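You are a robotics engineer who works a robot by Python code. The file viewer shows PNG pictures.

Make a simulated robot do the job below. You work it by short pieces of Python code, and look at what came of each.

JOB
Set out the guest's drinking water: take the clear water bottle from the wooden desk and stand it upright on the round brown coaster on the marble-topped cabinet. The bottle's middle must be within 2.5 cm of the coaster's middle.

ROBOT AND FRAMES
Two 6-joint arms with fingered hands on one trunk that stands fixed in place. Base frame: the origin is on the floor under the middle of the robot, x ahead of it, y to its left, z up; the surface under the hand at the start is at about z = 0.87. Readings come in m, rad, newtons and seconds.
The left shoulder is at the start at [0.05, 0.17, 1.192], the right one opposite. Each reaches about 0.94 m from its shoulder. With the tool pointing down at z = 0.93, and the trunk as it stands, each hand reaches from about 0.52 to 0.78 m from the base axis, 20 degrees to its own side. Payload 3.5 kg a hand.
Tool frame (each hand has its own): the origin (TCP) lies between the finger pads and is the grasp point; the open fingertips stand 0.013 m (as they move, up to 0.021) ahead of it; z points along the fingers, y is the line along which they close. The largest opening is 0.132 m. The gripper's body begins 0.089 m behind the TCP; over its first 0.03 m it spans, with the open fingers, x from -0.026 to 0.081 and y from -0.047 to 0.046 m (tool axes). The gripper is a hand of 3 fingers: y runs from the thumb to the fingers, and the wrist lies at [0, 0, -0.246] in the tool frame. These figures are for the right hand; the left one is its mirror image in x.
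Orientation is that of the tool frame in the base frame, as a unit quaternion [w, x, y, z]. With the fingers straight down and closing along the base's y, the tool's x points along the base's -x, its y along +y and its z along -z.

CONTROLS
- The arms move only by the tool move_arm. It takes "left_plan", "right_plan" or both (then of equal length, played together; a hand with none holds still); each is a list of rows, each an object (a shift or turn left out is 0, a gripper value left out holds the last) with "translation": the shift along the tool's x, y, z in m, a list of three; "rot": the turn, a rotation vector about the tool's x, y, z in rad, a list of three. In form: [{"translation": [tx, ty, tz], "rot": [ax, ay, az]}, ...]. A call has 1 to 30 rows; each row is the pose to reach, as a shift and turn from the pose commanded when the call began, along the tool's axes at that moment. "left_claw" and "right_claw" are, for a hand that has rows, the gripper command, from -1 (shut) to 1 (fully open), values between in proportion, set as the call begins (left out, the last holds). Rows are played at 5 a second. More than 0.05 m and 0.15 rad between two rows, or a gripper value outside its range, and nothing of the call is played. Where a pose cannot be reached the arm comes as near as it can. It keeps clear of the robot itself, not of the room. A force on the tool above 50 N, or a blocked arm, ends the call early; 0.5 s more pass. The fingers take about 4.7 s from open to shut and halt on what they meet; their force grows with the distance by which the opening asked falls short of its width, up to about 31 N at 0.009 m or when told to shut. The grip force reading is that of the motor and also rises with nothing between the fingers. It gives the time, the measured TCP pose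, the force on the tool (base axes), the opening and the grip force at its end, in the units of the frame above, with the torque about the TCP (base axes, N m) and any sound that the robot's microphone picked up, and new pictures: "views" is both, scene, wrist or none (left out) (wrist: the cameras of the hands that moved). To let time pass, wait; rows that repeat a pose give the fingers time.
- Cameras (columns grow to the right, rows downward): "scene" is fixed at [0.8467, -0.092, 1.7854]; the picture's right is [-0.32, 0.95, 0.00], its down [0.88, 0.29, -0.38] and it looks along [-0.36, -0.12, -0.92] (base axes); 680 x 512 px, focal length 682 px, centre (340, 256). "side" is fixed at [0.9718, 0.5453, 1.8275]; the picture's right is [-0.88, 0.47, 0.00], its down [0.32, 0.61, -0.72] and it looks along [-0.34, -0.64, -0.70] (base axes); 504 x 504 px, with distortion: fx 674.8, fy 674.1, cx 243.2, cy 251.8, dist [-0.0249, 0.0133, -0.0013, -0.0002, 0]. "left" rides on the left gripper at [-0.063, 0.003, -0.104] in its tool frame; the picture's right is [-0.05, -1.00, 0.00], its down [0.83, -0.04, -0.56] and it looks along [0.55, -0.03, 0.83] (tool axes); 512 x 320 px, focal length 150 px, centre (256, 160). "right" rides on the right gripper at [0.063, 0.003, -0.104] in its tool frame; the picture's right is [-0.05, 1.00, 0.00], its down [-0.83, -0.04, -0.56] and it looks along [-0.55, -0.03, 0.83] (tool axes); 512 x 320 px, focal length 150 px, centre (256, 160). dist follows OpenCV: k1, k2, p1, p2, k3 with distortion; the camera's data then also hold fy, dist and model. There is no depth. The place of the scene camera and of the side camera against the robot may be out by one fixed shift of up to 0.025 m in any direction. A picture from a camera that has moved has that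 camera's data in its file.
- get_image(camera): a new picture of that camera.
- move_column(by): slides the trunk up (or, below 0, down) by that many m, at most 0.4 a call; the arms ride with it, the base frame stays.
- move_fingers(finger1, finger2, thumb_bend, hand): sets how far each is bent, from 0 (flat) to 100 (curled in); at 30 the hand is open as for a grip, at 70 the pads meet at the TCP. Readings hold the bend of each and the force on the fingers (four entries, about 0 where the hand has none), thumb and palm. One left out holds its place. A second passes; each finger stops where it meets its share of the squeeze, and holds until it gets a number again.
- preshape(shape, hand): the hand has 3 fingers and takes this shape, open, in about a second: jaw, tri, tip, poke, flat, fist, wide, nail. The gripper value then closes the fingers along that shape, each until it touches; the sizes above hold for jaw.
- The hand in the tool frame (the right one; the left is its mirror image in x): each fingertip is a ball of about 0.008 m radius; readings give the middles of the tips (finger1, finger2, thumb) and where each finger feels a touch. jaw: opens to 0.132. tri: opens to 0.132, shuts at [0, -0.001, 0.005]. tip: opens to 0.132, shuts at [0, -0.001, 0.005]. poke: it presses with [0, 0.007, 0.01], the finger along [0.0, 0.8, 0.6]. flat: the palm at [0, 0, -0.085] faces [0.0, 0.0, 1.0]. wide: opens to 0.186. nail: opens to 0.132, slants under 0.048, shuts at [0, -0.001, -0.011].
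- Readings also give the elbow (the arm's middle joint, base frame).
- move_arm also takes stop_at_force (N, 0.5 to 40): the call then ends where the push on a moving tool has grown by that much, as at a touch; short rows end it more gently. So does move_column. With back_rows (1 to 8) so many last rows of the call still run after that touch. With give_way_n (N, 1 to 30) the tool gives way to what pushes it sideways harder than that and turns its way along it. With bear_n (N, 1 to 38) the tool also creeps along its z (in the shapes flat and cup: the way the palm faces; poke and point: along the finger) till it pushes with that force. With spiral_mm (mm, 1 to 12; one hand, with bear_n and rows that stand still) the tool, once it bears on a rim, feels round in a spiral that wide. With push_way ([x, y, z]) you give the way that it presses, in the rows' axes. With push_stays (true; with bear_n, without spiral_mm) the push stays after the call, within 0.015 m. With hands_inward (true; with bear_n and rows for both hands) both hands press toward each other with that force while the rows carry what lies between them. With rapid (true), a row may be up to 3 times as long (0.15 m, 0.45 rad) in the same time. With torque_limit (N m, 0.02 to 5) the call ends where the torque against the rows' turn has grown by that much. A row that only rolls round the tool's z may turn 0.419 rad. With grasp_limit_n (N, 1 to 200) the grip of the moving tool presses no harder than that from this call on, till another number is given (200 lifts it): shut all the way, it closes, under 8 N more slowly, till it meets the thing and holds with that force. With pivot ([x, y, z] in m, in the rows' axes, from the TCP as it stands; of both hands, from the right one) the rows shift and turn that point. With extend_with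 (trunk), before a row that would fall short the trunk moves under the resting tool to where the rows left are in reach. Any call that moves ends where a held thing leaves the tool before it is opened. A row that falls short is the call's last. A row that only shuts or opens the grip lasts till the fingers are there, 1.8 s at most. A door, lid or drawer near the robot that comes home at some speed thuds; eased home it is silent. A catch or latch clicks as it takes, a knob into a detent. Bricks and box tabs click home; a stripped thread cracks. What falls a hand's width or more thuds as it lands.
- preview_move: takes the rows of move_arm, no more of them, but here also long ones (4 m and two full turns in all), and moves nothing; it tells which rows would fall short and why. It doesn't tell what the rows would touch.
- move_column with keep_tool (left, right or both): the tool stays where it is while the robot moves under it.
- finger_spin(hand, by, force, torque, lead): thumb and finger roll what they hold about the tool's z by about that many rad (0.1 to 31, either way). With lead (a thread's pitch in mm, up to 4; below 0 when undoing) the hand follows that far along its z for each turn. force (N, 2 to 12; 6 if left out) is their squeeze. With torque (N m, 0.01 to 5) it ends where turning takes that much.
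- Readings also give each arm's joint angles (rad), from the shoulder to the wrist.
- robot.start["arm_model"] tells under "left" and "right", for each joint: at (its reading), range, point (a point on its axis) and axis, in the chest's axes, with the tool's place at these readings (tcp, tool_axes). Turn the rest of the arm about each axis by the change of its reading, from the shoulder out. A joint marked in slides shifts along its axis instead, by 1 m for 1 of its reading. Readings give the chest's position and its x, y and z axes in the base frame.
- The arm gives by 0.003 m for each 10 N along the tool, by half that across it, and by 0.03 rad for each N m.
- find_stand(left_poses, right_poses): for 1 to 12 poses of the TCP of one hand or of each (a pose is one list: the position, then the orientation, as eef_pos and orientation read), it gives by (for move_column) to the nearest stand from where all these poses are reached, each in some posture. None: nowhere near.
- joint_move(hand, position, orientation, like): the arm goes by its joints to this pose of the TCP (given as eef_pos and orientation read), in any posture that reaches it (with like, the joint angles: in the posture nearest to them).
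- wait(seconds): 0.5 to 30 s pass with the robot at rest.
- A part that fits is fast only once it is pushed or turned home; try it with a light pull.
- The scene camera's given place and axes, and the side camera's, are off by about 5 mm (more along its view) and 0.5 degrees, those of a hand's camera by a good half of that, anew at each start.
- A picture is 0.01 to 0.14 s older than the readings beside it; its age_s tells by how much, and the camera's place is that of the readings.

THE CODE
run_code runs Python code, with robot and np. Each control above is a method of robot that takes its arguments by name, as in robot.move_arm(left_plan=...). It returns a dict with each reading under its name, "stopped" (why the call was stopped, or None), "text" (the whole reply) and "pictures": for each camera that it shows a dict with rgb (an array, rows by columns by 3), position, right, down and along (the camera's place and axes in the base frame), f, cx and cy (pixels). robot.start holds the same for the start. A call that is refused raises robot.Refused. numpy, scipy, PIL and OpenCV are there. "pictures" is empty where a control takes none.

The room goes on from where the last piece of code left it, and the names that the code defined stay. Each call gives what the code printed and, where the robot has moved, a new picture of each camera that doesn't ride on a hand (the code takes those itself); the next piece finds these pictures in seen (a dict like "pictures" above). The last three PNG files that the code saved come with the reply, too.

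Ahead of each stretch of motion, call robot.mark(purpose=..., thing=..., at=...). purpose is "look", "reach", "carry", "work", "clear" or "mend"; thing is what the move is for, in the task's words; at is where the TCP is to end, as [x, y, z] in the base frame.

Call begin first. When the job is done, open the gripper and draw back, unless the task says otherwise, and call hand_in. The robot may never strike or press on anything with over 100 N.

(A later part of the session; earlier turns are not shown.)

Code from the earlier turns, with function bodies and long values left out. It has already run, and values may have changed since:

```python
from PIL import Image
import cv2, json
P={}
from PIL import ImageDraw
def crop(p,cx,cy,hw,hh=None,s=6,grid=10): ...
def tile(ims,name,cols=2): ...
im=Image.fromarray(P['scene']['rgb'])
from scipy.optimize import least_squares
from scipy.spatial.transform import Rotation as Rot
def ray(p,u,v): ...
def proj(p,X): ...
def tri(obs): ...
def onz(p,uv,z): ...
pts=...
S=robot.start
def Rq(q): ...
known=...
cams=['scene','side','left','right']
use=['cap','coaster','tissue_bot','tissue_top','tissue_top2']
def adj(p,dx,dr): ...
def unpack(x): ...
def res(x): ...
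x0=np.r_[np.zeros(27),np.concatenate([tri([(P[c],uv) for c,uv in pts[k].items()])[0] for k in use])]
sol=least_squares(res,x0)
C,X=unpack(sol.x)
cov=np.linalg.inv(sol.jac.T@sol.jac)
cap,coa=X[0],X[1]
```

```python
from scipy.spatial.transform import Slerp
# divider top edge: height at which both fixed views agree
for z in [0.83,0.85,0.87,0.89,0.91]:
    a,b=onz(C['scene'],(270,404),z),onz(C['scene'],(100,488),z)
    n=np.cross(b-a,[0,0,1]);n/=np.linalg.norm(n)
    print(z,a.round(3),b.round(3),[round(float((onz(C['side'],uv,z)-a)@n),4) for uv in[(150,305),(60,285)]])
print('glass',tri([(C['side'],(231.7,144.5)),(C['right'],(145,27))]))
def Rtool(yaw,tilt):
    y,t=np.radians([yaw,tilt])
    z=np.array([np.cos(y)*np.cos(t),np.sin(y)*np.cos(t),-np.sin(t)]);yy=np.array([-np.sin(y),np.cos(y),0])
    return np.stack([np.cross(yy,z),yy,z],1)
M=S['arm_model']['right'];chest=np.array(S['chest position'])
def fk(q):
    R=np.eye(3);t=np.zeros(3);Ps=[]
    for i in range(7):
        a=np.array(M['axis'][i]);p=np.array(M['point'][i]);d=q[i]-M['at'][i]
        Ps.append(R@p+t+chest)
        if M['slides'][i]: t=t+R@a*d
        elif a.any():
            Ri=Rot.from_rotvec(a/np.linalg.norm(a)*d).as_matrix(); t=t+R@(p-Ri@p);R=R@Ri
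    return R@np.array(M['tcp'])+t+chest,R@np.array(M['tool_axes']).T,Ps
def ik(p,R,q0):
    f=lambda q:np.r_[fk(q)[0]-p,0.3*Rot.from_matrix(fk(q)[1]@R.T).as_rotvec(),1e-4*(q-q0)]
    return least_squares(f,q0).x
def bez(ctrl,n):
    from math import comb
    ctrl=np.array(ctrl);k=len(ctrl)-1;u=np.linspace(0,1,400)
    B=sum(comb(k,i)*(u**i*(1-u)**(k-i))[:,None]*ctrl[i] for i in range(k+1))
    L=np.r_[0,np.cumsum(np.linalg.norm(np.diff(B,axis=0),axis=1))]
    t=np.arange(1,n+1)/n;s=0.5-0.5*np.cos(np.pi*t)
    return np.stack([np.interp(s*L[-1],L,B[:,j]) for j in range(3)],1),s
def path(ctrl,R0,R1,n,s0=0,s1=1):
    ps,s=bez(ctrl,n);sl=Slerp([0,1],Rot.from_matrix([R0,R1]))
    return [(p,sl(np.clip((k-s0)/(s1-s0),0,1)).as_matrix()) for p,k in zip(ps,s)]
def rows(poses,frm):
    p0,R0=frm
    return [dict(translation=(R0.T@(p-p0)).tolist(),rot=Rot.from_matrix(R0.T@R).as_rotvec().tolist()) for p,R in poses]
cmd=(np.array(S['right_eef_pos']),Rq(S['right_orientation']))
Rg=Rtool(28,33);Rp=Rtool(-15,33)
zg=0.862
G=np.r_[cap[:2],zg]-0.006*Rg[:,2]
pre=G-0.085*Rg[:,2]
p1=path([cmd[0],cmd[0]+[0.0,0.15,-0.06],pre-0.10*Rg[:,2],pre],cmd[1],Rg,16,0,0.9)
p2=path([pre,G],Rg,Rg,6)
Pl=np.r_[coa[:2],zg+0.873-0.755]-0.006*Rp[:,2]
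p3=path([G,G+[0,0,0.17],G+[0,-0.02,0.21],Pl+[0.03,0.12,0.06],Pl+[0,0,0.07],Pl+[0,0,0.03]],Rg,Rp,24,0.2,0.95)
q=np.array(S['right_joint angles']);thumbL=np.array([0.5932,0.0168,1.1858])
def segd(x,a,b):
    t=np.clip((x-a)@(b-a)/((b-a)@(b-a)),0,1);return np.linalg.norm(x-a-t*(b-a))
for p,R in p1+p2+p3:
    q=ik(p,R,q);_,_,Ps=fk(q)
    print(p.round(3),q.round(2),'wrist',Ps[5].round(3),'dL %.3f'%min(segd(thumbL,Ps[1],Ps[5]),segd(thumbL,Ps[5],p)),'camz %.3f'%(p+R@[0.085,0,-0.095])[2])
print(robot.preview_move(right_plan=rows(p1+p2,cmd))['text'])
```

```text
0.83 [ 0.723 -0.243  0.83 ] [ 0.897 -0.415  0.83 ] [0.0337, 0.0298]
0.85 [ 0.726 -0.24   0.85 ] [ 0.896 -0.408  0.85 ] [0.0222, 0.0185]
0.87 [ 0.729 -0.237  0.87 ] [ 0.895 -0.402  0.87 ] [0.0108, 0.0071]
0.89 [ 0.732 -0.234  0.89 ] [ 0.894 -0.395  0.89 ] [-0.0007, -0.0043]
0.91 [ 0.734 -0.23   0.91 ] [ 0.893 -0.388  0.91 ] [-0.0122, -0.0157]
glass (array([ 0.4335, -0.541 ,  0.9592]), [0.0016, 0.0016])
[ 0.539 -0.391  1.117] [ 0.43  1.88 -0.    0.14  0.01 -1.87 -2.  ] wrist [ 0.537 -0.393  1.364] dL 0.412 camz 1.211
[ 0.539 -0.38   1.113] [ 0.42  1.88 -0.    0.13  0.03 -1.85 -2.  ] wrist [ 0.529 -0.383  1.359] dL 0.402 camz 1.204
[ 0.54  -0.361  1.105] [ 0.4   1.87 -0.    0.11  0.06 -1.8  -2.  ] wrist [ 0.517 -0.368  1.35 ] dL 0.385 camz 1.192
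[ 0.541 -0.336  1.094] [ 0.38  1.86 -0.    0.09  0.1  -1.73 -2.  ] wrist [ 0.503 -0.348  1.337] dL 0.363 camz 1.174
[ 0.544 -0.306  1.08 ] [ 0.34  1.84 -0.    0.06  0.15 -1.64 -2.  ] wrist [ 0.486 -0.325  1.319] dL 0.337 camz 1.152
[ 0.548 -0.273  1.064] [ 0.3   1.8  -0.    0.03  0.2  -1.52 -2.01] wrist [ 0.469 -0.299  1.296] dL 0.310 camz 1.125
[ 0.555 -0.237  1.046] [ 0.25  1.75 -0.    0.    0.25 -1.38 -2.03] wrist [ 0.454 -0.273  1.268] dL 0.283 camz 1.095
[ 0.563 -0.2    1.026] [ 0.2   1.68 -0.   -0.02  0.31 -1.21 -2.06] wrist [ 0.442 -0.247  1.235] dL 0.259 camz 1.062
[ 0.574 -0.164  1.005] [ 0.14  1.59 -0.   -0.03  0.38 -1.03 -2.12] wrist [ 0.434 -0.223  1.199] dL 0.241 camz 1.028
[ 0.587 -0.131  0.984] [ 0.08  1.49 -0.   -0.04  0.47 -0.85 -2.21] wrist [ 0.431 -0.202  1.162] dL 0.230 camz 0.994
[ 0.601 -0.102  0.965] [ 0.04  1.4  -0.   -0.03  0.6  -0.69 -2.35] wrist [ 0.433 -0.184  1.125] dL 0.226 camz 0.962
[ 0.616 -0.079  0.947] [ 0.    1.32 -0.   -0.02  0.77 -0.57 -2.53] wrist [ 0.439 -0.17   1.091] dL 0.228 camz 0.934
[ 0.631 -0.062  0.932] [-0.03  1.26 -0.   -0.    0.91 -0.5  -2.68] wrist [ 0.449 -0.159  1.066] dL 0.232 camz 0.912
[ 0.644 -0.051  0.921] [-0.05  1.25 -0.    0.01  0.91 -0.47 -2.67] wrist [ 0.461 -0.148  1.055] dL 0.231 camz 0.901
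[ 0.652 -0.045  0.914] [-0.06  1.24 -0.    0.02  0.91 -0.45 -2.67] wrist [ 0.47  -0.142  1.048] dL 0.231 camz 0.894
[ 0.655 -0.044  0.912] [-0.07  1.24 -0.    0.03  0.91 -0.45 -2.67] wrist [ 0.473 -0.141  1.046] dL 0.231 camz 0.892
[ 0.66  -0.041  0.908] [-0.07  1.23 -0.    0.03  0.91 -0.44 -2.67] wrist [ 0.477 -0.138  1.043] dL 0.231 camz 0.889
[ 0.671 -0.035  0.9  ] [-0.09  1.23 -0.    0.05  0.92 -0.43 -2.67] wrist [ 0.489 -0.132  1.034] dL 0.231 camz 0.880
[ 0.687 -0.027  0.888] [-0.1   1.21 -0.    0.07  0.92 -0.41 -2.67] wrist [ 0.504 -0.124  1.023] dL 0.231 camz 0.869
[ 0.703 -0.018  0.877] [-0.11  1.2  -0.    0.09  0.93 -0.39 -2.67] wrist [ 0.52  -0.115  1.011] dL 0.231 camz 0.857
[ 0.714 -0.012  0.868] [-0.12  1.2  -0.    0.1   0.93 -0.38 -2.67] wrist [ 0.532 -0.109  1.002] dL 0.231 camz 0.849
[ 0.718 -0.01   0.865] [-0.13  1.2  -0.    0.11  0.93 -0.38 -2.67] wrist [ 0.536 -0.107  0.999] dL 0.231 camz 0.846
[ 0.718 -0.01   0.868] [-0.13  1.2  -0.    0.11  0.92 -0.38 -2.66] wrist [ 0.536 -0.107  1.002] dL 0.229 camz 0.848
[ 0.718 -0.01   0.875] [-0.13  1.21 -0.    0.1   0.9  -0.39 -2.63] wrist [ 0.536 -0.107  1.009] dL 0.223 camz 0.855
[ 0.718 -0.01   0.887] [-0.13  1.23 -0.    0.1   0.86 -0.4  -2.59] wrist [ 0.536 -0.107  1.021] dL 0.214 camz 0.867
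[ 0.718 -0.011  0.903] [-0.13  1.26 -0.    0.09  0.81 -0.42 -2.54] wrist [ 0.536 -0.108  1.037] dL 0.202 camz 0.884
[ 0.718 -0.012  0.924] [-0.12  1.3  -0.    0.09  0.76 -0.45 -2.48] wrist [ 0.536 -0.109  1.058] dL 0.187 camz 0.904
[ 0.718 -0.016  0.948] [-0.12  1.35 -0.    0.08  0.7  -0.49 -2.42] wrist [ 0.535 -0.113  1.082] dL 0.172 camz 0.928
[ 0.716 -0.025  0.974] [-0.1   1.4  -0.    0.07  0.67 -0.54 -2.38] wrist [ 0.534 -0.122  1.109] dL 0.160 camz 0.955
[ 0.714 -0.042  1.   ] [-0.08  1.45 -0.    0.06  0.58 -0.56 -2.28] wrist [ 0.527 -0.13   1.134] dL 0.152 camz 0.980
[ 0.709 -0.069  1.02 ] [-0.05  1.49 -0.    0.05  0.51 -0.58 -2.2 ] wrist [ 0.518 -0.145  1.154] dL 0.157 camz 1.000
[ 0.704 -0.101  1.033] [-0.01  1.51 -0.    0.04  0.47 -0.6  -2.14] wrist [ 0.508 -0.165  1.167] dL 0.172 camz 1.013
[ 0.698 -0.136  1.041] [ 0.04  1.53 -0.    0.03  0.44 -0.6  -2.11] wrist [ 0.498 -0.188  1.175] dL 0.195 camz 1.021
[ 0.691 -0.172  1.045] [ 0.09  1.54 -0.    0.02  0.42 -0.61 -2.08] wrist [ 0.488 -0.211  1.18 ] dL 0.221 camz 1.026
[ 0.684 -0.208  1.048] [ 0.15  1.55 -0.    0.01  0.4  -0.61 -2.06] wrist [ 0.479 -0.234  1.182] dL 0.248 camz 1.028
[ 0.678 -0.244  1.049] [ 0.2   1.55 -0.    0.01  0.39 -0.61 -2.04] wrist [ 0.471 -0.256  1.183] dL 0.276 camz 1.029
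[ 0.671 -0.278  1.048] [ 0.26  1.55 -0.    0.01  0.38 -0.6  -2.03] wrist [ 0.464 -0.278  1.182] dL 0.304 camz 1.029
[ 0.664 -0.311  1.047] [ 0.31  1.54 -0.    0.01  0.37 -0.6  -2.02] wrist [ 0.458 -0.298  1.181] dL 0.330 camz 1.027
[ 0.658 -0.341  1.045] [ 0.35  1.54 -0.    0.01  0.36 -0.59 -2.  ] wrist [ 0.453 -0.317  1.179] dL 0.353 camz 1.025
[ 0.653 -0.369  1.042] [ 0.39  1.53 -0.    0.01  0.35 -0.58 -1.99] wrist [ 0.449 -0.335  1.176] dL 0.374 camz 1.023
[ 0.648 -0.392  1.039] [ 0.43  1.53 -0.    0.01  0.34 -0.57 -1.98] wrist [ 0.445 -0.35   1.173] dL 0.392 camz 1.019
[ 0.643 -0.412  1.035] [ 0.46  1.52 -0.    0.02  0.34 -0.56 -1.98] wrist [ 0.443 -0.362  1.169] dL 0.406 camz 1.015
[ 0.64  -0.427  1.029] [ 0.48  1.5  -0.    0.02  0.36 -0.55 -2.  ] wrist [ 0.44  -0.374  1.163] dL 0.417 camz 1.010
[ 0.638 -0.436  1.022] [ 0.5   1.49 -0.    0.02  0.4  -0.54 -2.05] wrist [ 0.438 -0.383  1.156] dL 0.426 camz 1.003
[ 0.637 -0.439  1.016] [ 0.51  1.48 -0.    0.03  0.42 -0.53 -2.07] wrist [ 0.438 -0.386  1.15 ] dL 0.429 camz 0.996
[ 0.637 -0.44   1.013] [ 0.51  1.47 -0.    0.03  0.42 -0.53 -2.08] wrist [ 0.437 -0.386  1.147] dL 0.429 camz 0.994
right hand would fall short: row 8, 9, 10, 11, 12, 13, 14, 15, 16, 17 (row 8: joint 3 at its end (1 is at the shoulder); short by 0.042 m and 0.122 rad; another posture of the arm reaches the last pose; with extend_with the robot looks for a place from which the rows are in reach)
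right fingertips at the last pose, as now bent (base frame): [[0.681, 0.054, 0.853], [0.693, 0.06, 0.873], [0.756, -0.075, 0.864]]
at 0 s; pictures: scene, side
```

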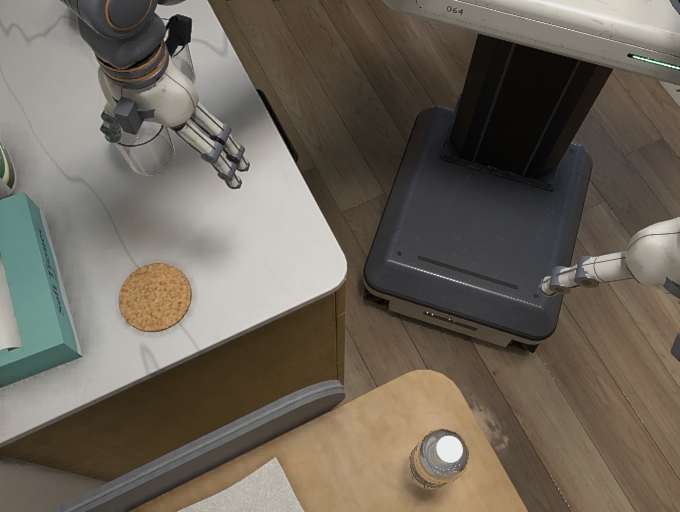

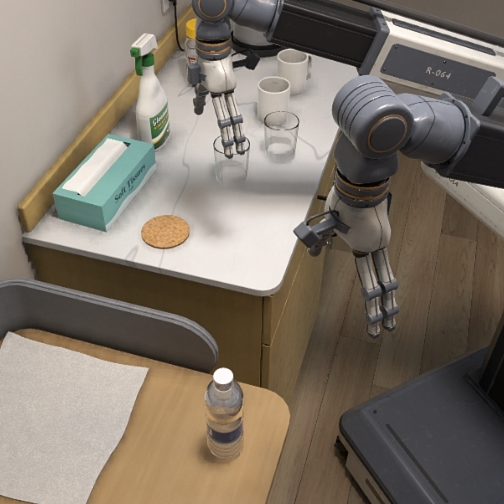

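```python
gb=tri([(C['scene'],(128,116)),(C['side'],(194,74))]);print('grey block',gb,cmd[1].T@(gb[0]-cmd[0]))
Rg=Rtool(22,37);Rp=Rtool(-10,37)
G=np.r_[cap[:2],zg]-0.006*Rg[:,2]
pre=G-0.085*Rg[:,2]
W=lambda p,R:p-0.246*R[:,2]
def wpath(ctrl,R0,R1,n,s0=0,s1=1): return [(w+0.246*R[:,2],R) for w,R in path(ctrl,R0,R1,n,s0,s1)]
w0,w1=W(*cmd),W(pre,Rg)
p1=wpath([w0,[0.48,-0.22,1.26],w1+[-0.02,-0.01,0.07],w1],cmd[1],Rg,17,0,0.95)
p2=path([pre,G],Rg,Rg,6)
Pl=np.r_[coa[:2],zg+0.873-0.755]-0.006*Rp[:,2]
p3=path([G,G+[0,0,0.2],G+[0,-0.01,0.24],Pl+[0.05,0.14,0.08],Pl+[0,0,0.07],Pl+[0,0,0.03]],Rg,Rp,24,0.2,0.95)
def check(ps,q):
    for p,R in ps:
        q=ik(p,R,q);_,_,Ps=fk(q)
        tips=p+np.array(S['right_fingertips'])@R.T
        print(p.round(3),q.round(2),'dL %.3f'%min(segd(thumbL,Ps[1],Ps[5]),segd(thumbL,Ps[5],p)),'thumb',tips[2].round(3),'dBottle %.3f'%np.linalg.norm(tips[:,:2]-cap[:2],axis=1).min())
check(p1+p2+p3,np.array(S['right_joint angles']))
print(robot.preview_move(right_plan=rows(p1+p2,cmd))['text'])
print(robot.preview_move(right_plan=rows(p1[::2]+p2[-1:]+p3[1::2],cmd))['text'])
```

```text
grey block (array([ 0.5767, -0.3972,  1.24  ]), [0.0007, 0.0007]) [-0.0376     -0.0016578  -0.12110356]
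[ 0.54  -0.392  1.117] [ 0.43  1.88  0.    0.14  0.01 -1.87 -2.  ] dL 0.412 thumb [ 0.54  -0.467  1.113] dBottle 0.354
[ 0.543 -0.382  1.112] [ 0.42  1.87  0.    0.14  0.02 -1.85 -1.99] dL 0.403 thumb [ 0.544 -0.457  1.107] dBottle 0.344
[ 0.548 -0.365  1.103] [ 0.39  1.86  0.    0.12  0.04 -1.8  -1.98] dL 0.387 thumb [ 0.55  -0.44   1.098] dBottle 0.327
[ 0.554 -0.343  1.092] [ 0.36  1.85  0.    0.11  0.07 -1.74 -1.97] dL 0.365 thumb [ 0.558 -0.418  1.086] dBottle 0.305
[ 0.562 -0.315  1.078] [ 0.32  1.82  0.    0.09  0.1  -1.66 -1.95] dL 0.340 thumb [ 0.569 -0.39   1.072] dBottle 0.279
[ 0.572 -0.283  1.063] [ 0.28  1.79  0.    0.07  0.14 -1.56 -1.94] dL 0.311 thumb [ 0.581 -0.358  1.057] dBottle 0.248
[ 0.582 -0.249  1.047] [ 0.22  1.75  0.    0.05  0.17 -1.44 -1.93] dL 0.282 thumb [ 0.593 -0.323  1.04 ] dBottle 0.217
[ 0.592 -0.213  1.031] [ 0.16  1.71  0.    0.03  0.19 -1.31 -1.92] dL 0.253 thumb [ 0.607 -0.286  1.024] dBottle 0.185
[ 0.602 -0.177  1.014] [ 0.1   1.65  0.    0.02  0.22 -1.16 -1.92] dL 0.227 thumb [ 0.62  -0.249  1.008] dBottle 0.156
[ 0.612 -0.142  0.998] [ 0.04  1.58  0.    0.01  0.24 -1.01 -1.93] dL 0.207 thumb [ 0.633 -0.214  0.992] dBottle 0.132
[ 0.621 -0.111  0.983] [-0.02  1.52  0.    0.    0.27 -0.86 -1.95] dL 0.193 thumb [ 0.645 -0.182  0.977] dBottle 0.115
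[ 0.63  -0.083  0.968] [-0.06  1.45  0.    0.    0.31 -0.72 -1.98] dL 0.187 thumb [ 0.657 -0.154  0.963] dBottle 0.105
[ 0.639 -0.062  0.954] [-0.1   1.39  0.    0.01  0.36 -0.59 -2.03] dL 0.187 thumb [ 0.667 -0.131  0.951] dBottle 0.101
[ 0.647 -0.046  0.943] [-0.12  1.34  0.    0.01  0.43 -0.5  -2.1 ] dL 0.191 thumb [ 0.677 -0.115  0.94 ] dBottle 0.099
[ 0.652 -0.038  0.931] [-0.14  1.31  0.    0.02  0.47 -0.44 -2.15] dL 0.197 thumb [ 0.683 -0.107  0.928] dBottle 0.098
[ 0.654 -0.036  0.92 ] [-0.14  1.29  0.    0.02  0.49 -0.42 -2.17] dL 0.203 thumb [ 0.685 -0.104  0.918] dBottle 0.097
[ 0.655 -0.035  0.917] [-0.14  1.28  0.    0.03  0.49 -0.42 -2.17] dL 0.205 thumb [ 0.686 -0.104  0.914] dBottle 0.097
[ 0.66  -0.033  0.913] [-0.15  1.28  0.    0.03  0.49 -0.41 -2.17] dL 0.205 thumb [ 0.69  -0.102  0.911] dBottle 0.094
[ 0.671 -0.029  0.904] [-0.15  1.26  0.    0.05  0.49 -0.4  -2.17] dL 0.205 thumb [ 0.702 -0.097  0.902] dBottle 0.087
[ 0.687 -0.022  0.891] [-0.16  1.25  0.    0.07  0.5  -0.38 -2.17] dL 0.205 thumb [ 0.718 -0.091  0.889] dBottle 0.079
[ 0.703 -0.016  0.878] [-0.17  1.24  0.    0.08  0.5  -0.36 -2.17] dL 0.205 thumb [ 0.733 -0.085  0.876] dBottle 0.075
[ 0.714 -0.011  0.869] [-0.17  1.23  0.    0.1   0.5  -0.35 -2.17] dL 0.206 thumb [ 0.745 -0.08   0.867] dBottle 0.074
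[ 0.718 -0.01   0.866] [-0.18  1.22  0.    0.1   0.5  -0.35 -2.17] dL 0.207 thumb [ 0.749 -0.078  0.863] dBottle 0.074
[ 0.718 -0.01   0.868] [-0.18  1.23  0.    0.1   0.5  -0.35 -2.17] dL 0.205 thumb [ 0.749 -0.078  0.866] dBottle 0.074
[ 0.718 -0.01   0.876] [-0.18  1.24  0.    0.1   0.48 -0.37 -2.15] dL 0.199 thumb [ 0.749 -0.078  0.873] dBottle 0.074
[ 0.718 -0.01   0.888] [-0.18  1.26  0.    0.1   0.45 -0.39 -2.12] dL 0.189 thumb [ 0.749 -0.078  0.886] dBottle 0.074
[ 0.718 -0.01   0.906] [-0.18  1.3   0.    0.09  0.42 -0.42 -2.09] dL 0.175 thumb [ 0.749 -0.079  0.903] dBottle 0.074
[ 0.718 -0.011  0.927] [-0.17  1.34  0.    0.09  0.39 -0.45 -2.05] dL 0.160 thumb [ 0.749 -0.079  0.925] dBottle 0.073
[ 0.718 -0.013  0.953] [-0.17  1.39  0.    0.08  0.36 -0.5  -2.02] dL 0.144 thumb [ 0.749 -0.082  0.95 ] dBottle 0.071
[ 0.717 -0.019  0.982] [-0.16  1.44  0.    0.08  0.35 -0.56 -2.  ] dL 0.129 thumb [ 0.748 -0.087  0.979] dBottle 0.066
[ 0.716 -0.031  1.011] [-0.15  1.5   0.    0.07  0.28 -0.61 -1.92] dL 0.118 thumb [ 0.744 -0.101  1.009] dBottle 0.054
[ 0.713 -0.055  1.037] [-0.12  1.56  0.    0.06  0.24 -0.65 -1.88] dL 0.121 thumb [ 0.738 -0.125  1.035] dBottle 0.035
[ 0.709 -0.087  1.054] [-0.07  1.59  0.    0.05  0.24 -0.69 -1.87] dL 0.140 thumb [ 0.73  -0.159  1.052] dBottle 0.023
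[ 0.703 -0.124  1.063] [-0.01  1.61  0.    0.04  0.24 -0.71 -1.88] dL 0.168 thumb [ 0.721 -0.197  1.061] dBottle 0.048
[ 0.697 -0.162  1.067] [ 0.05  1.62  0.    0.03  0.26 -0.72 -1.89] dL 0.199 thumb [ 0.712 -0.236  1.065] dBottle 0.084
[ 0.691 -0.2    1.068] [ 0.12  1.62  0.    0.03  0.28 -0.73 -1.92] dL 0.232 thumb [ 0.702 -0.275  1.065] dBottle 0.121
[ 0.684 -0.238  1.066] [ 0.18  1.62  0.    0.03  0.3  -0.73 -1.94] dL 0.265 thumb [ 0.691 -0.313  1.064] dBottle 0.159
[ 0.677 -0.274  1.063] [ 0.25  1.61  0.    0.02  0.32 -0.73 -1.97] dL 0.297 thumb [ 0.681 -0.349  1.061] dBottle 0.195
[ 0.67  -0.308  1.06 ] [ 0.31  1.61  0.    0.02  0.34 -0.73 -2.  ] dL 0.327 thumb [ 0.671 -0.383  1.057] dBottle 0.230
[ 0.663 -0.34   1.055] [ 0.36  1.59  0.    0.03  0.36 -0.72 -2.02] dL 0.354 thumb [ 0.661 -0.415  1.052] dBottle 0.262
[ 0.657 -0.368  1.05 ] [ 0.41  1.58  0.    0.03  0.37 -0.72 -2.05] dL 0.379 thumb [ 0.652 -0.443  1.047] dBottle 0.291
[ 0.651 -0.392  1.044] [ 0.45  1.57  0.    0.03  0.39 -0.71 -2.07] dL 0.400 thumb [ 0.643 -0.467  1.041] dBottle 0.316
[ 0.646 -0.412  1.038] [ 0.48  1.56  0.    0.03  0.4  -0.7  -2.08] dL 0.417 thumb [ 0.636 -0.487  1.035] dBottle 0.337
[ 0.641 -0.427  1.031] [ 0.51  1.54  0.    0.04  0.43 -0.69 -2.12] dL 0.429 thumb [ 0.631 -0.502  1.028] dBottle 0.353
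[ 0.638 -0.437  1.023] [ 0.53  1.52  0.    0.04  0.46 -0.68 -2.16] dL 0.437 thumb [ 0.628 -0.511  1.02 ] dBottle 0.363
[ 0.637 -0.44   1.016] [ 0.54  1.51 -0.    0.04  0.47 -0.68 -2.18] dL 0.440 thumb [ 0.627 -0.514  1.014] dBottle 0.366
[ 0.637 -0.44   1.014] [ 0.54  1.5  -0.    0.04  0.48 -0.67 -2.18] dL 0.440 thumb [ 0.627 -0.515  1.011] dBottle 0.366
right hand would fall short: row 11, 12 (row 11: joint 3 at its end (1 is at the shoulder); short by 0.012 m and 0.035 rad; another posture of the arm reaches the last pose; with extend_with the robot looks for a place from which the rows are in reach)
right fingertips at the last pose, as now bent (base frame): [[0.687, 0.057, 0.854], [0.7, 0.063, 0.873], [0.749, -0.078, 0.864]]
right hand would fall short: row 6, 7 (row 6: joint 3 at its end (1 is at the shoulder); short by 0.009 m and 0.035 rad; another posture of the arm reaches the last pose; with extend_with the robot looks for a place from which the rows are in reach)
right fingertips at the last pose, as now bent (base frame): [[0.646, -0.366, 1.003], [0.66, -0.369, 1.022], [0.626, -0.514, 1.014]]
at 0 s; pictures: scene, side
```

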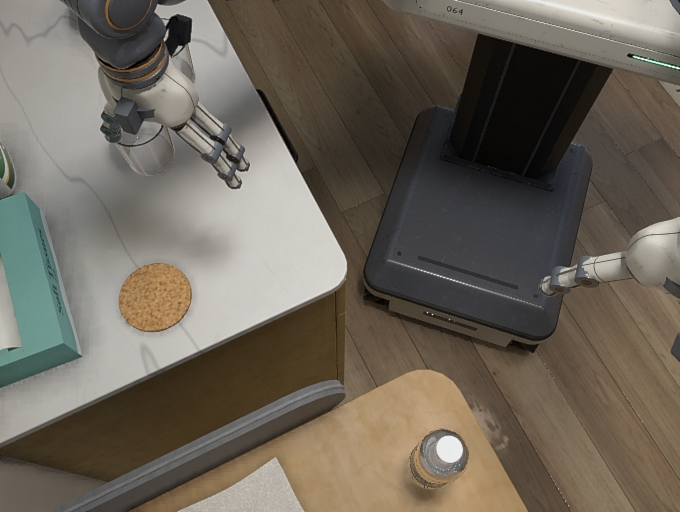

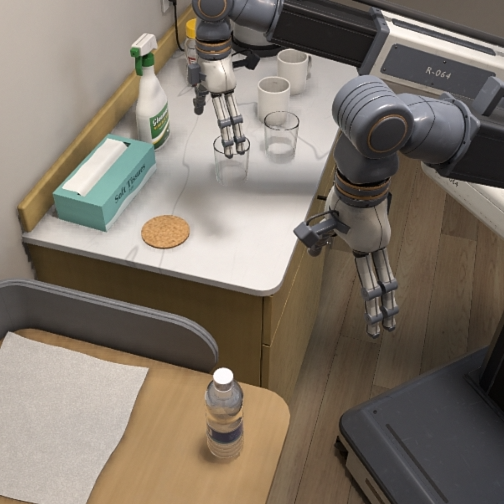

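```python
p1=wpath([w0,[0.51,-0.22,1.26],w1+[-0.003,-0.01,0.05],w1],cmd[1],Rg,17,0,0.97)
check(p1,np.array(S['right_joint angles']))
t=robot.preview_move(right_plan=rows(p1+p2,cmd))['text'];print(t)
def show(r):
    print({k:r[k] for k in r if k.startswith('right_') or k in('stopped','clock','chest position')})
    for l in r['text'].splitlines():
        if not l.startswith(('left_','right_','chest','trunk','clock')): print(l)
def big(p,name,s=2):
    im=Image.fromarray(p['rgb']); im.resize((im.width*s,im.height*s),Image.LANCZOS).save(name)
if 'would fall short' not in t:
    robot.mark(purpose='reach',thing='clear water bottle',at=G.tolist())
    r=robot.move_arm(right_plan=rows(p1,cmd),views='wrist');cmd=p1[-1];show(r)
    H1=r['pictures']['right'];big(H1,'h1.png')
```

```text
[ 0.541 -0.392  1.117] [ 0.43  1.88  0.    0.14  0.01 -1.87 -2.  ] dL 0.412 thumb [ 0.541 -0.467  1.113] dBottle 0.354
[ 0.545 -0.382  1.112] [ 0.41  1.87  0.    0.14  0.02 -1.85 -1.99] dL 0.402 thumb [ 0.546 -0.457  1.107] dBottle 0.343
[ 0.552 -0.365  1.103] [ 0.39  1.86  0.    0.13  0.04 -1.8  -1.98] dL 0.386 thumb [ 0.554 -0.44   1.098] dBottle 0.325
[ 0.561 -0.342  1.091] [ 0.36  1.84  0.    0.11  0.07 -1.74 -1.96] dL 0.364 thumb [ 0.565 -0.417  1.086] dBottle 0.302
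[ 0.572 -0.315  1.077] [ 0.32  1.82  0.    0.1   0.1  -1.66 -1.94] dL 0.338 thumb [ 0.578 -0.39   1.071] dBottle 0.273
[ 0.583 -0.284  1.061] [ 0.27  1.78  0.    0.08  0.13 -1.55 -1.93] dL 0.310 thumb [ 0.592 -0.358  1.054] dBottle 0.242
[ 0.596 -0.25   1.044] [ 0.22  1.74  0.    0.06  0.16 -1.43 -1.92] dL 0.281 thumb [ 0.607 -0.324  1.037] dBottle 0.209
[ 0.608 -0.215  1.026] [ 0.16  1.69  0.    0.05  0.19 -1.3  -1.91] dL 0.253 thumb [ 0.622 -0.288  1.019] dBottle 0.176
[ 0.618 -0.18   1.009] [ 0.1   1.64  0.    0.03  0.21 -1.16 -1.92] dL 0.228 thumb [ 0.636 -0.253  1.002] dBottle 0.145
[ 0.628 -0.146  0.992] [ 0.05  1.57  0.    0.02  0.24 -1.01 -1.93] dL 0.208 thumb [ 0.649 -0.218  0.986] dBottle 0.120
[ 0.636 -0.116  0.977] [-0.01  1.51  0.    0.02  0.27 -0.87 -1.95] dL 0.194 thumb [ 0.659 -0.187  0.971] dBottle 0.102
[ 0.642 -0.089  0.962] [-0.05  1.45  0.    0.02  0.31 -0.73 -1.98] dL 0.188 thumb [ 0.668 -0.16   0.957] dBottle 0.093
[ 0.648 -0.067  0.949] [-0.09  1.39  0.    0.02  0.35 -0.61 -2.03] dL 0.188 thumb [ 0.675 -0.137  0.945] dBottle 0.091
[ 0.652 -0.05   0.938] [-0.12  1.35  0.    0.02  0.41 -0.52 -2.09] dL 0.192 thumb [ 0.681 -0.12   0.935] dBottle 0.093
[ 0.655 -0.04   0.93 ] [-0.13  1.31  0.    0.02  0.47 -0.45 -2.15] dL 0.197 thumb [ 0.686 -0.108  0.927] dBottle 0.095
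[ 0.655 -0.036  0.92 ] [-0.14  1.29  0.    0.02  0.49 -0.42 -2.17] dL 0.203 thumb [ 0.686 -0.104  0.918] dBottle 0.096
[ 0.655 -0.035  0.917] [-0.14  1.28  0.    0.03  0.49 -0.42 -2.17] dL 0.205 thumb [ 0.686 -0.104  0.914] dBottle 0.097
every row is in reach
right fingertips at the last pose, as now bent (base frame): [[0.687, 0.057, 0.854], [0.7, 0.063, 0.873], [0.749, -0.078, 0.864]]
{'stopped': None, 'clock': 4.5, 'right_eef_pos': [0.6552, -0.0338, 0.9178], 'right_orientation': [0.439, -0.17, 0.878, 0.082], 'right_contact_force': [0.6, 0.1, -0.5], 'right_wrist_torque': [0.01, 0.02, 0.0], 'right_finger_gap': 0.1319, 'right_finger_force': 0.0, 'right_shape': 'jaw', 'right_bend': [30.0, 30.0, 30.0], 'right_finger forces': [0.1, 0.1, 0.0, 0.1, 0.1, 0.0], 'right_fingertips': [[0.0126, 0.0743, 0.0041], [-0.0118, 0.0741, 0.0046], [0.0003, -0.0752, 0.0037]], 'right_joint angles': [-0.148, 1.286, 0.0, 0.023, 0.469, -0.414, -2.15], 'right_elbow': [0.3763, -0.1209, 1.0968], 'chest position': [0.0011, 0.0005, 1.1912]}
right joints allow a turn about the tool's z of: [5.061, -0.873]
at 4 s; pictures: scene, side, h1.png
```

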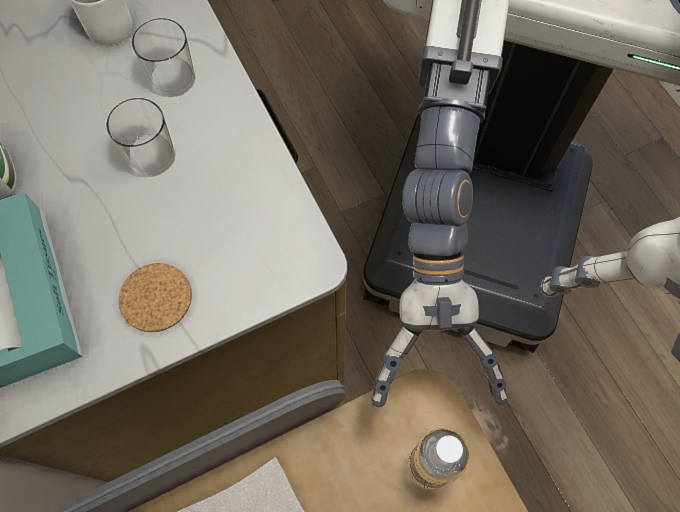

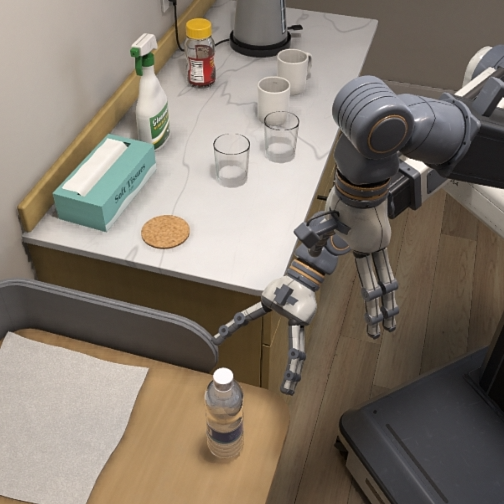

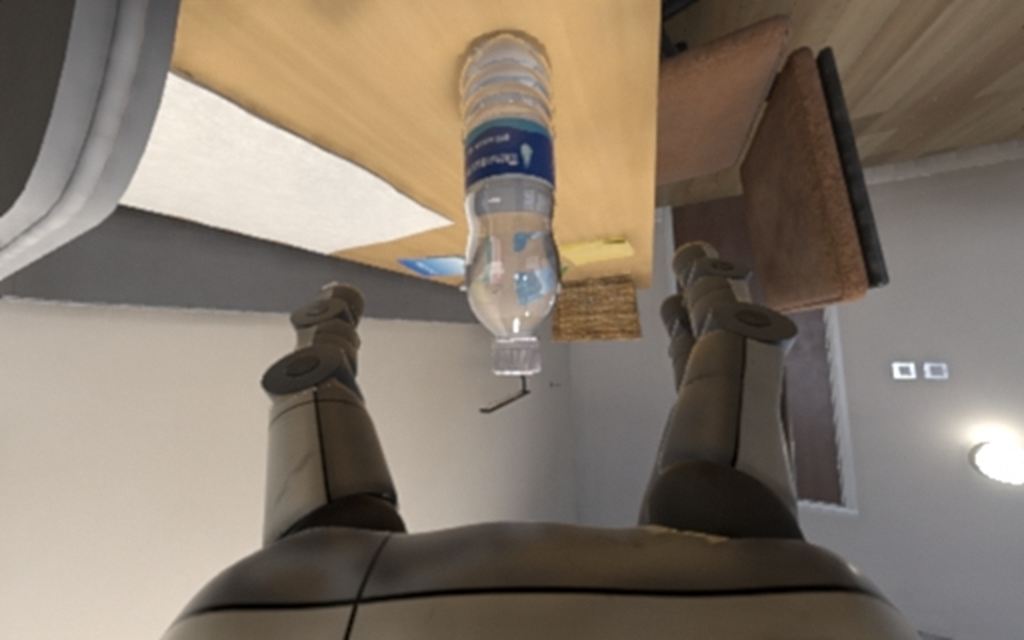

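```python
s=6;x0,y0=255-50,102-95
im=crop(H1,255,102,50,95,s=s);d=ImageDraw.Draw(im)
for z in np.arange(0.755,0.96,0.01):
    for k in(-1,1):
        u,v=(proj(H1,np.r_[cap[:2],z]+k*0.0305*Rg[:,1])-[x0,y0])*s
        d.ellipse([u-2,v-2,u+2,v+2],fill='lime')
    d.text((u+25,v-5),'%.3f'%z,fill='blue')
for a in np.linspace(0,6.28,40):
    u,v=(proj(H1,np.r_[cap[:2]+0.028*np.array([np.cos(a),np.sin(a)]),0.755])-[x0,y0])*s
    d.ellipse([u-1,v-1,u+1,v+1],fill='red')
im.save('prof.png')
```

```text
at 4 s; pictures: prof.png
```

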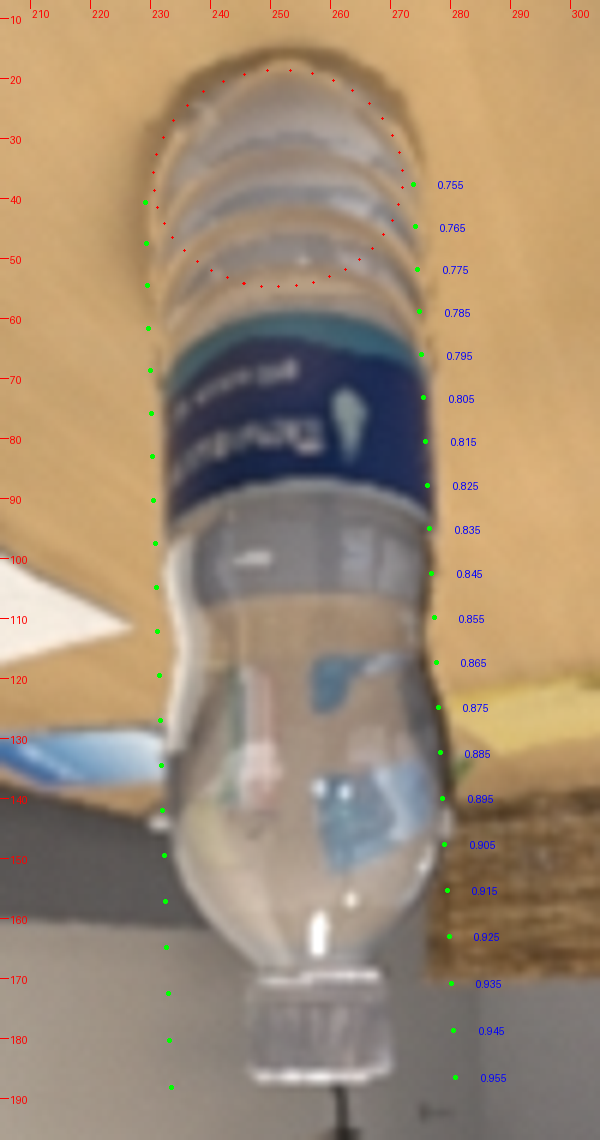

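```python
robot.mark(purpose='reach',thing='clear water bottle',at=G.tolist())
r=robot.move_arm(right_plan=rows(p2,cmd),right_claw=0.4);cmd=p2[-1];show(r)
if not r['stopped']:
    r=robot.move_arm(right_plan=[dict(translation=[0,0,0])],right_claw=-1,grasp_limit_n=22,views='wrist');show(r)
    H2=r['pictures']['right'];big(H2,'h2.png')
```

```text
{'stopped': None, 'clock': 6.2, 'right_eef_pos': [0.7168, -0.0092, 0.8667], 'right_orientation': [0.438, -0.171, 0.879, 0.084], 'right_contact_force': [0.9, 0.1, 0.4], 'right_wrist_torque': [0.0, 0.0, 0.0], 'right_finger_gap': 0.0883, 'right_finger_force': 0.1, 'right_shape': 'jaw', 'right_bend': [42.0, 42.0, 44.0], 'right_finger forces': [0.1, 0.0, 0.0, 0.1, 0.0, 0.0], 'right_fingertips': [[0.0116, 0.054, 0.005], [-0.0121, 0.0538, 0.0048], [-0.0009, -0.0555, 0.0039]], 'right_joint angles': [-0.18, 1.227, 0.0, 0.101, 0.482, -0.347, -2.154], 'right_elbow': [0.4414, -0.0986, 1.0493], 'chest position': [0.0012, 0.0005, 1.1912]}
right joints allow a turn about the tool's z of: [5.061, -0.873]
{'stopped': None, 'clock': 8.7, 'right_eef_pos': [0.7176, -0.0093, 0.8655], 'right_orientation': [0.437, -0.17, 0.879, 0.083], 'right_contact_force': [-0.8, 1.3, -0.5], 'right_mean force': [-0.06, 0.38, 0.0], 'right_wrist_torque': [0.03, 0.02, -0.04], 'right_finger_gap': 0.0479, 'right_finger_force': 22.1, 'right_shape': 'jaw', 'right_bend': [57.0, 57.0, 54.0], 'right_finger forces': [9.4, 9.9, 0.0, 0.0, 18.8, 0.0], 'right_fingertips': [[0.0123, 0.0296, 0.0043], [-0.0121, 0.0295, 0.0048], [-0.0008, -0.034, 0.0032]], 'right_touch': [[0.0112, 0.0248, 0.0063], [-0.0102, 0.0247, 0.0042], [-0.0011, -0.0281, 0.0045]], 'right_joint angles': [-0.178, 1.227, 0.0, 0.103, 0.485, -0.347, -2.155], 'right_elbow': [0.4414, -0.0986, 1.0493], 'chest position':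 [0.0003, -0.0012, 1.1919]}
right joints allow a turn about the tool's z of: [5.061, -0.873]
at 9 s; pictures: scene, side, h2.png
```

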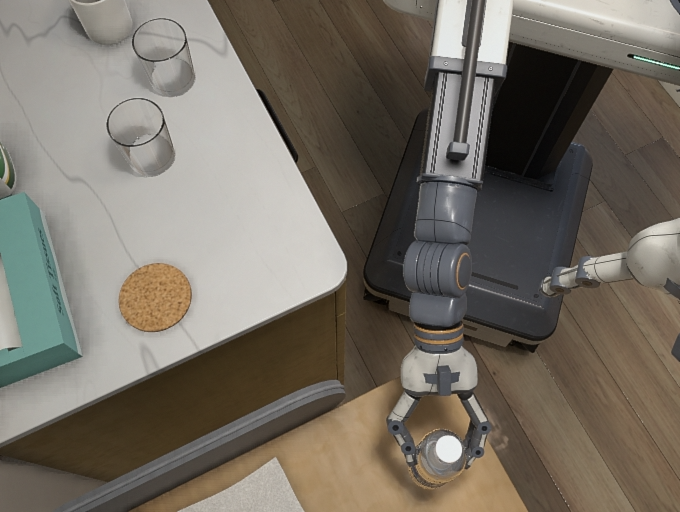

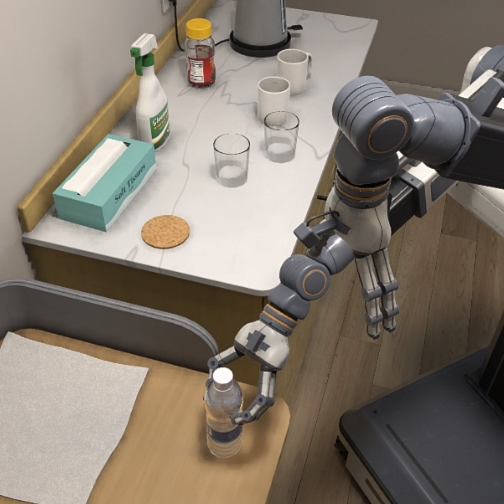

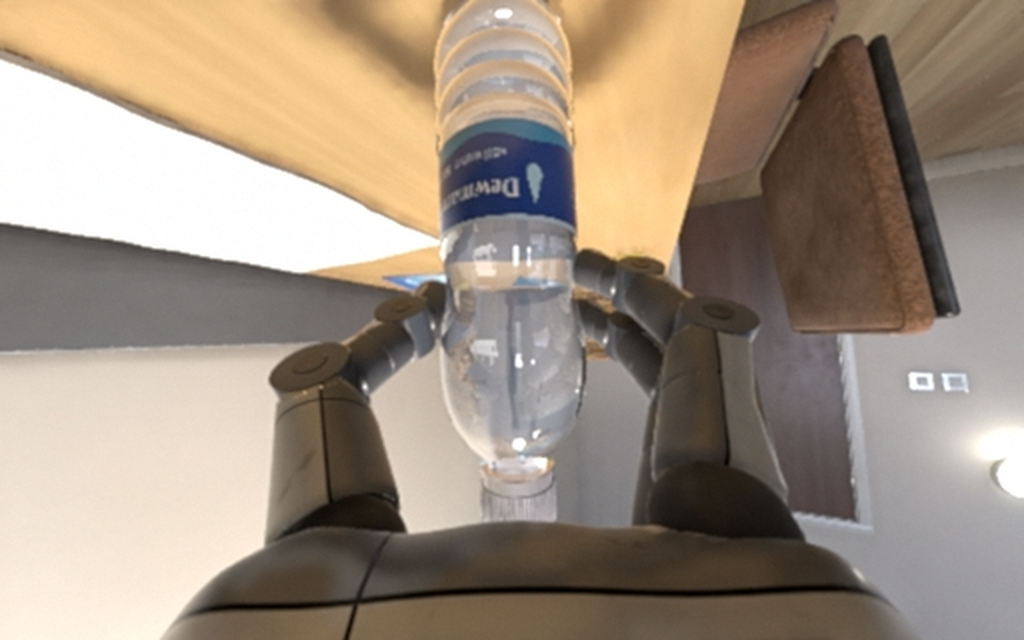

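```python
p3=path([G,G+[0,0,0.2],G+[0,-0.01,0.235],Pl+[0.05,0.14,0.08],Pl+[0,0,0.07],Pl+[0,0,0.02]],Rg,Rp,26,0.2,0.95)
t=robot.preview_move(right_plan=rows(p3,cmd))['text'];print(t)
if 'would fall short' not in t:
    robot.mark(purpose='carry',thing='clear water bottle',at=Pl.tolist())
    r=robot.move_arm(right_plan=rows(p3,cmd),views='wrist');cmd=p3[-1];show(r)
    H3=r['pictures']['right'];big(H3,'h3.png')
```

```text
every row is in reach
right fingertips at the last pose, as now bent (base frame): [[0.638, -0.41, 0.993], [0.653, -0.412, 1.012], [0.634, -0.474, 1.003]]
{'stopped': None, 'clock': 14.6, 'right_eef_pos': [0.637, -0.4398, 1.0049], 'right_orientation': [0.444, 0.078, 0.892, -0.039], 'right_contact_force': [-0.3, -0.1, -5.2], 'right_wrist_torque': [0.02, 0.08, -0.01], 'right_finger_gap': 0.0465, 'right_finger_force': 22.0, 'right_shape': 'jaw', 'right_bend': [59.0, 56.0, 55.0], 'right_finger forces': [7.8, 11.9, 0.1, 0.1, 19.1, 0.0], 'right_fingertips': [[0.012, 0.027, 0.0034], [-0.0126, 0.0311, 0.0044], [0.0001, -0.0334, 0.0027]], 'right_touch': [[0.0101, 0.0206, 0.006], [-0.0113, 0.0261, 0.0035], [-0.0012, -0.0268, 0.0044]], 'right_joint angles': [0.541, 1.491, 0.0, 0.038, 0.489, -0.656, -2.197], 'right_elbow': [0.3574, -0.3543, 1.1639], 'chest position': [0.0005, -0.0013, 1.1915]}
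right joints allow a turn about the tool's z of: [5.236, -0.698]
at 15 s; pictures: scene, side, h3.png
```

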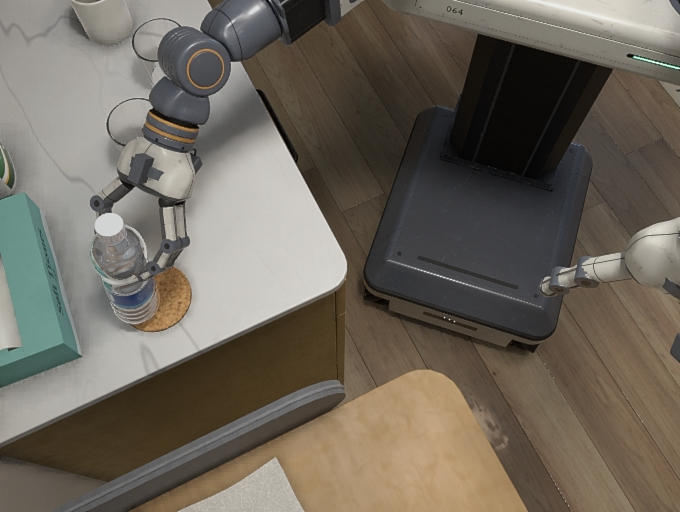

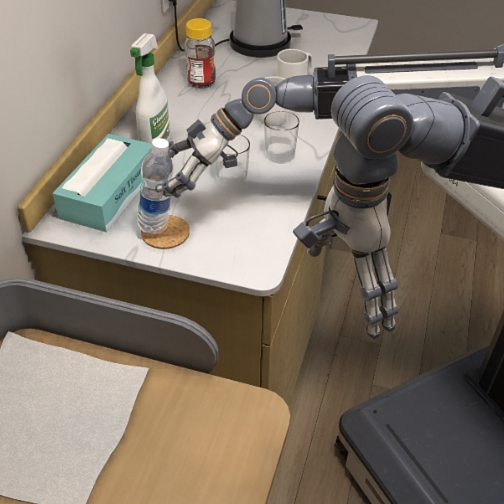

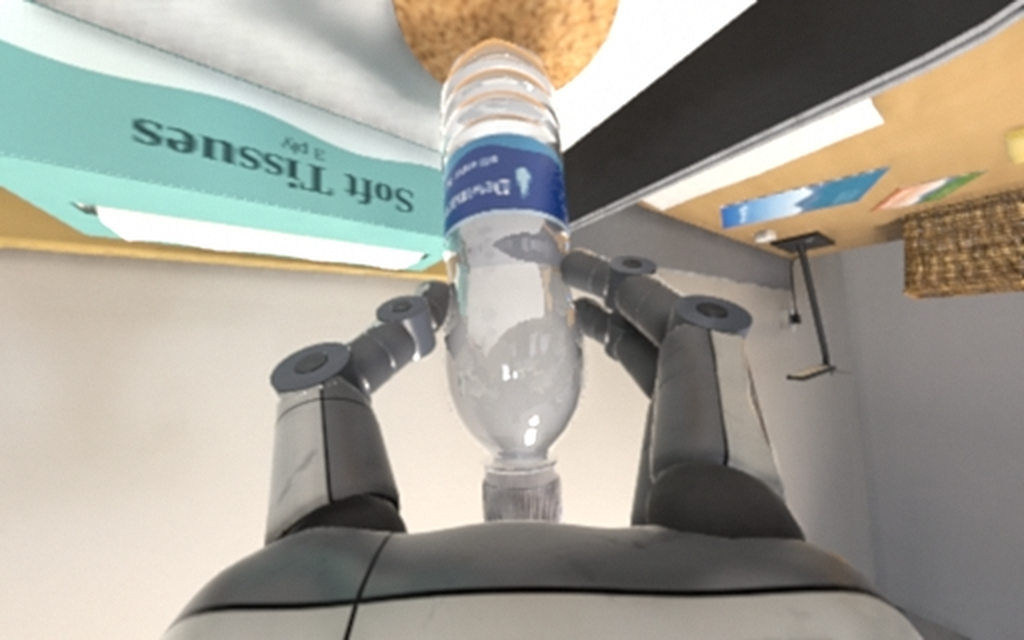

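```python
def cal(c,p): q=dict(C[c]);q['rgb']=p['rgb'];return q
A3={c:cal(c,seen[c]) for c in('scene','side')}
A3['right']=robot.get_image(camera='right')['pictures']['right']
tile([crop(A3['scene'],130,272,45,65,s=8),crop(A3['side'],158,190,45,65,s=8)],'b.png')
tile([crop(H2,256,135,70,135,s=4),crop(A3['right'],256,135,70,135,s=4)],'c.png')
```

```text
at 15 s; pictures: b.png, c.png
```

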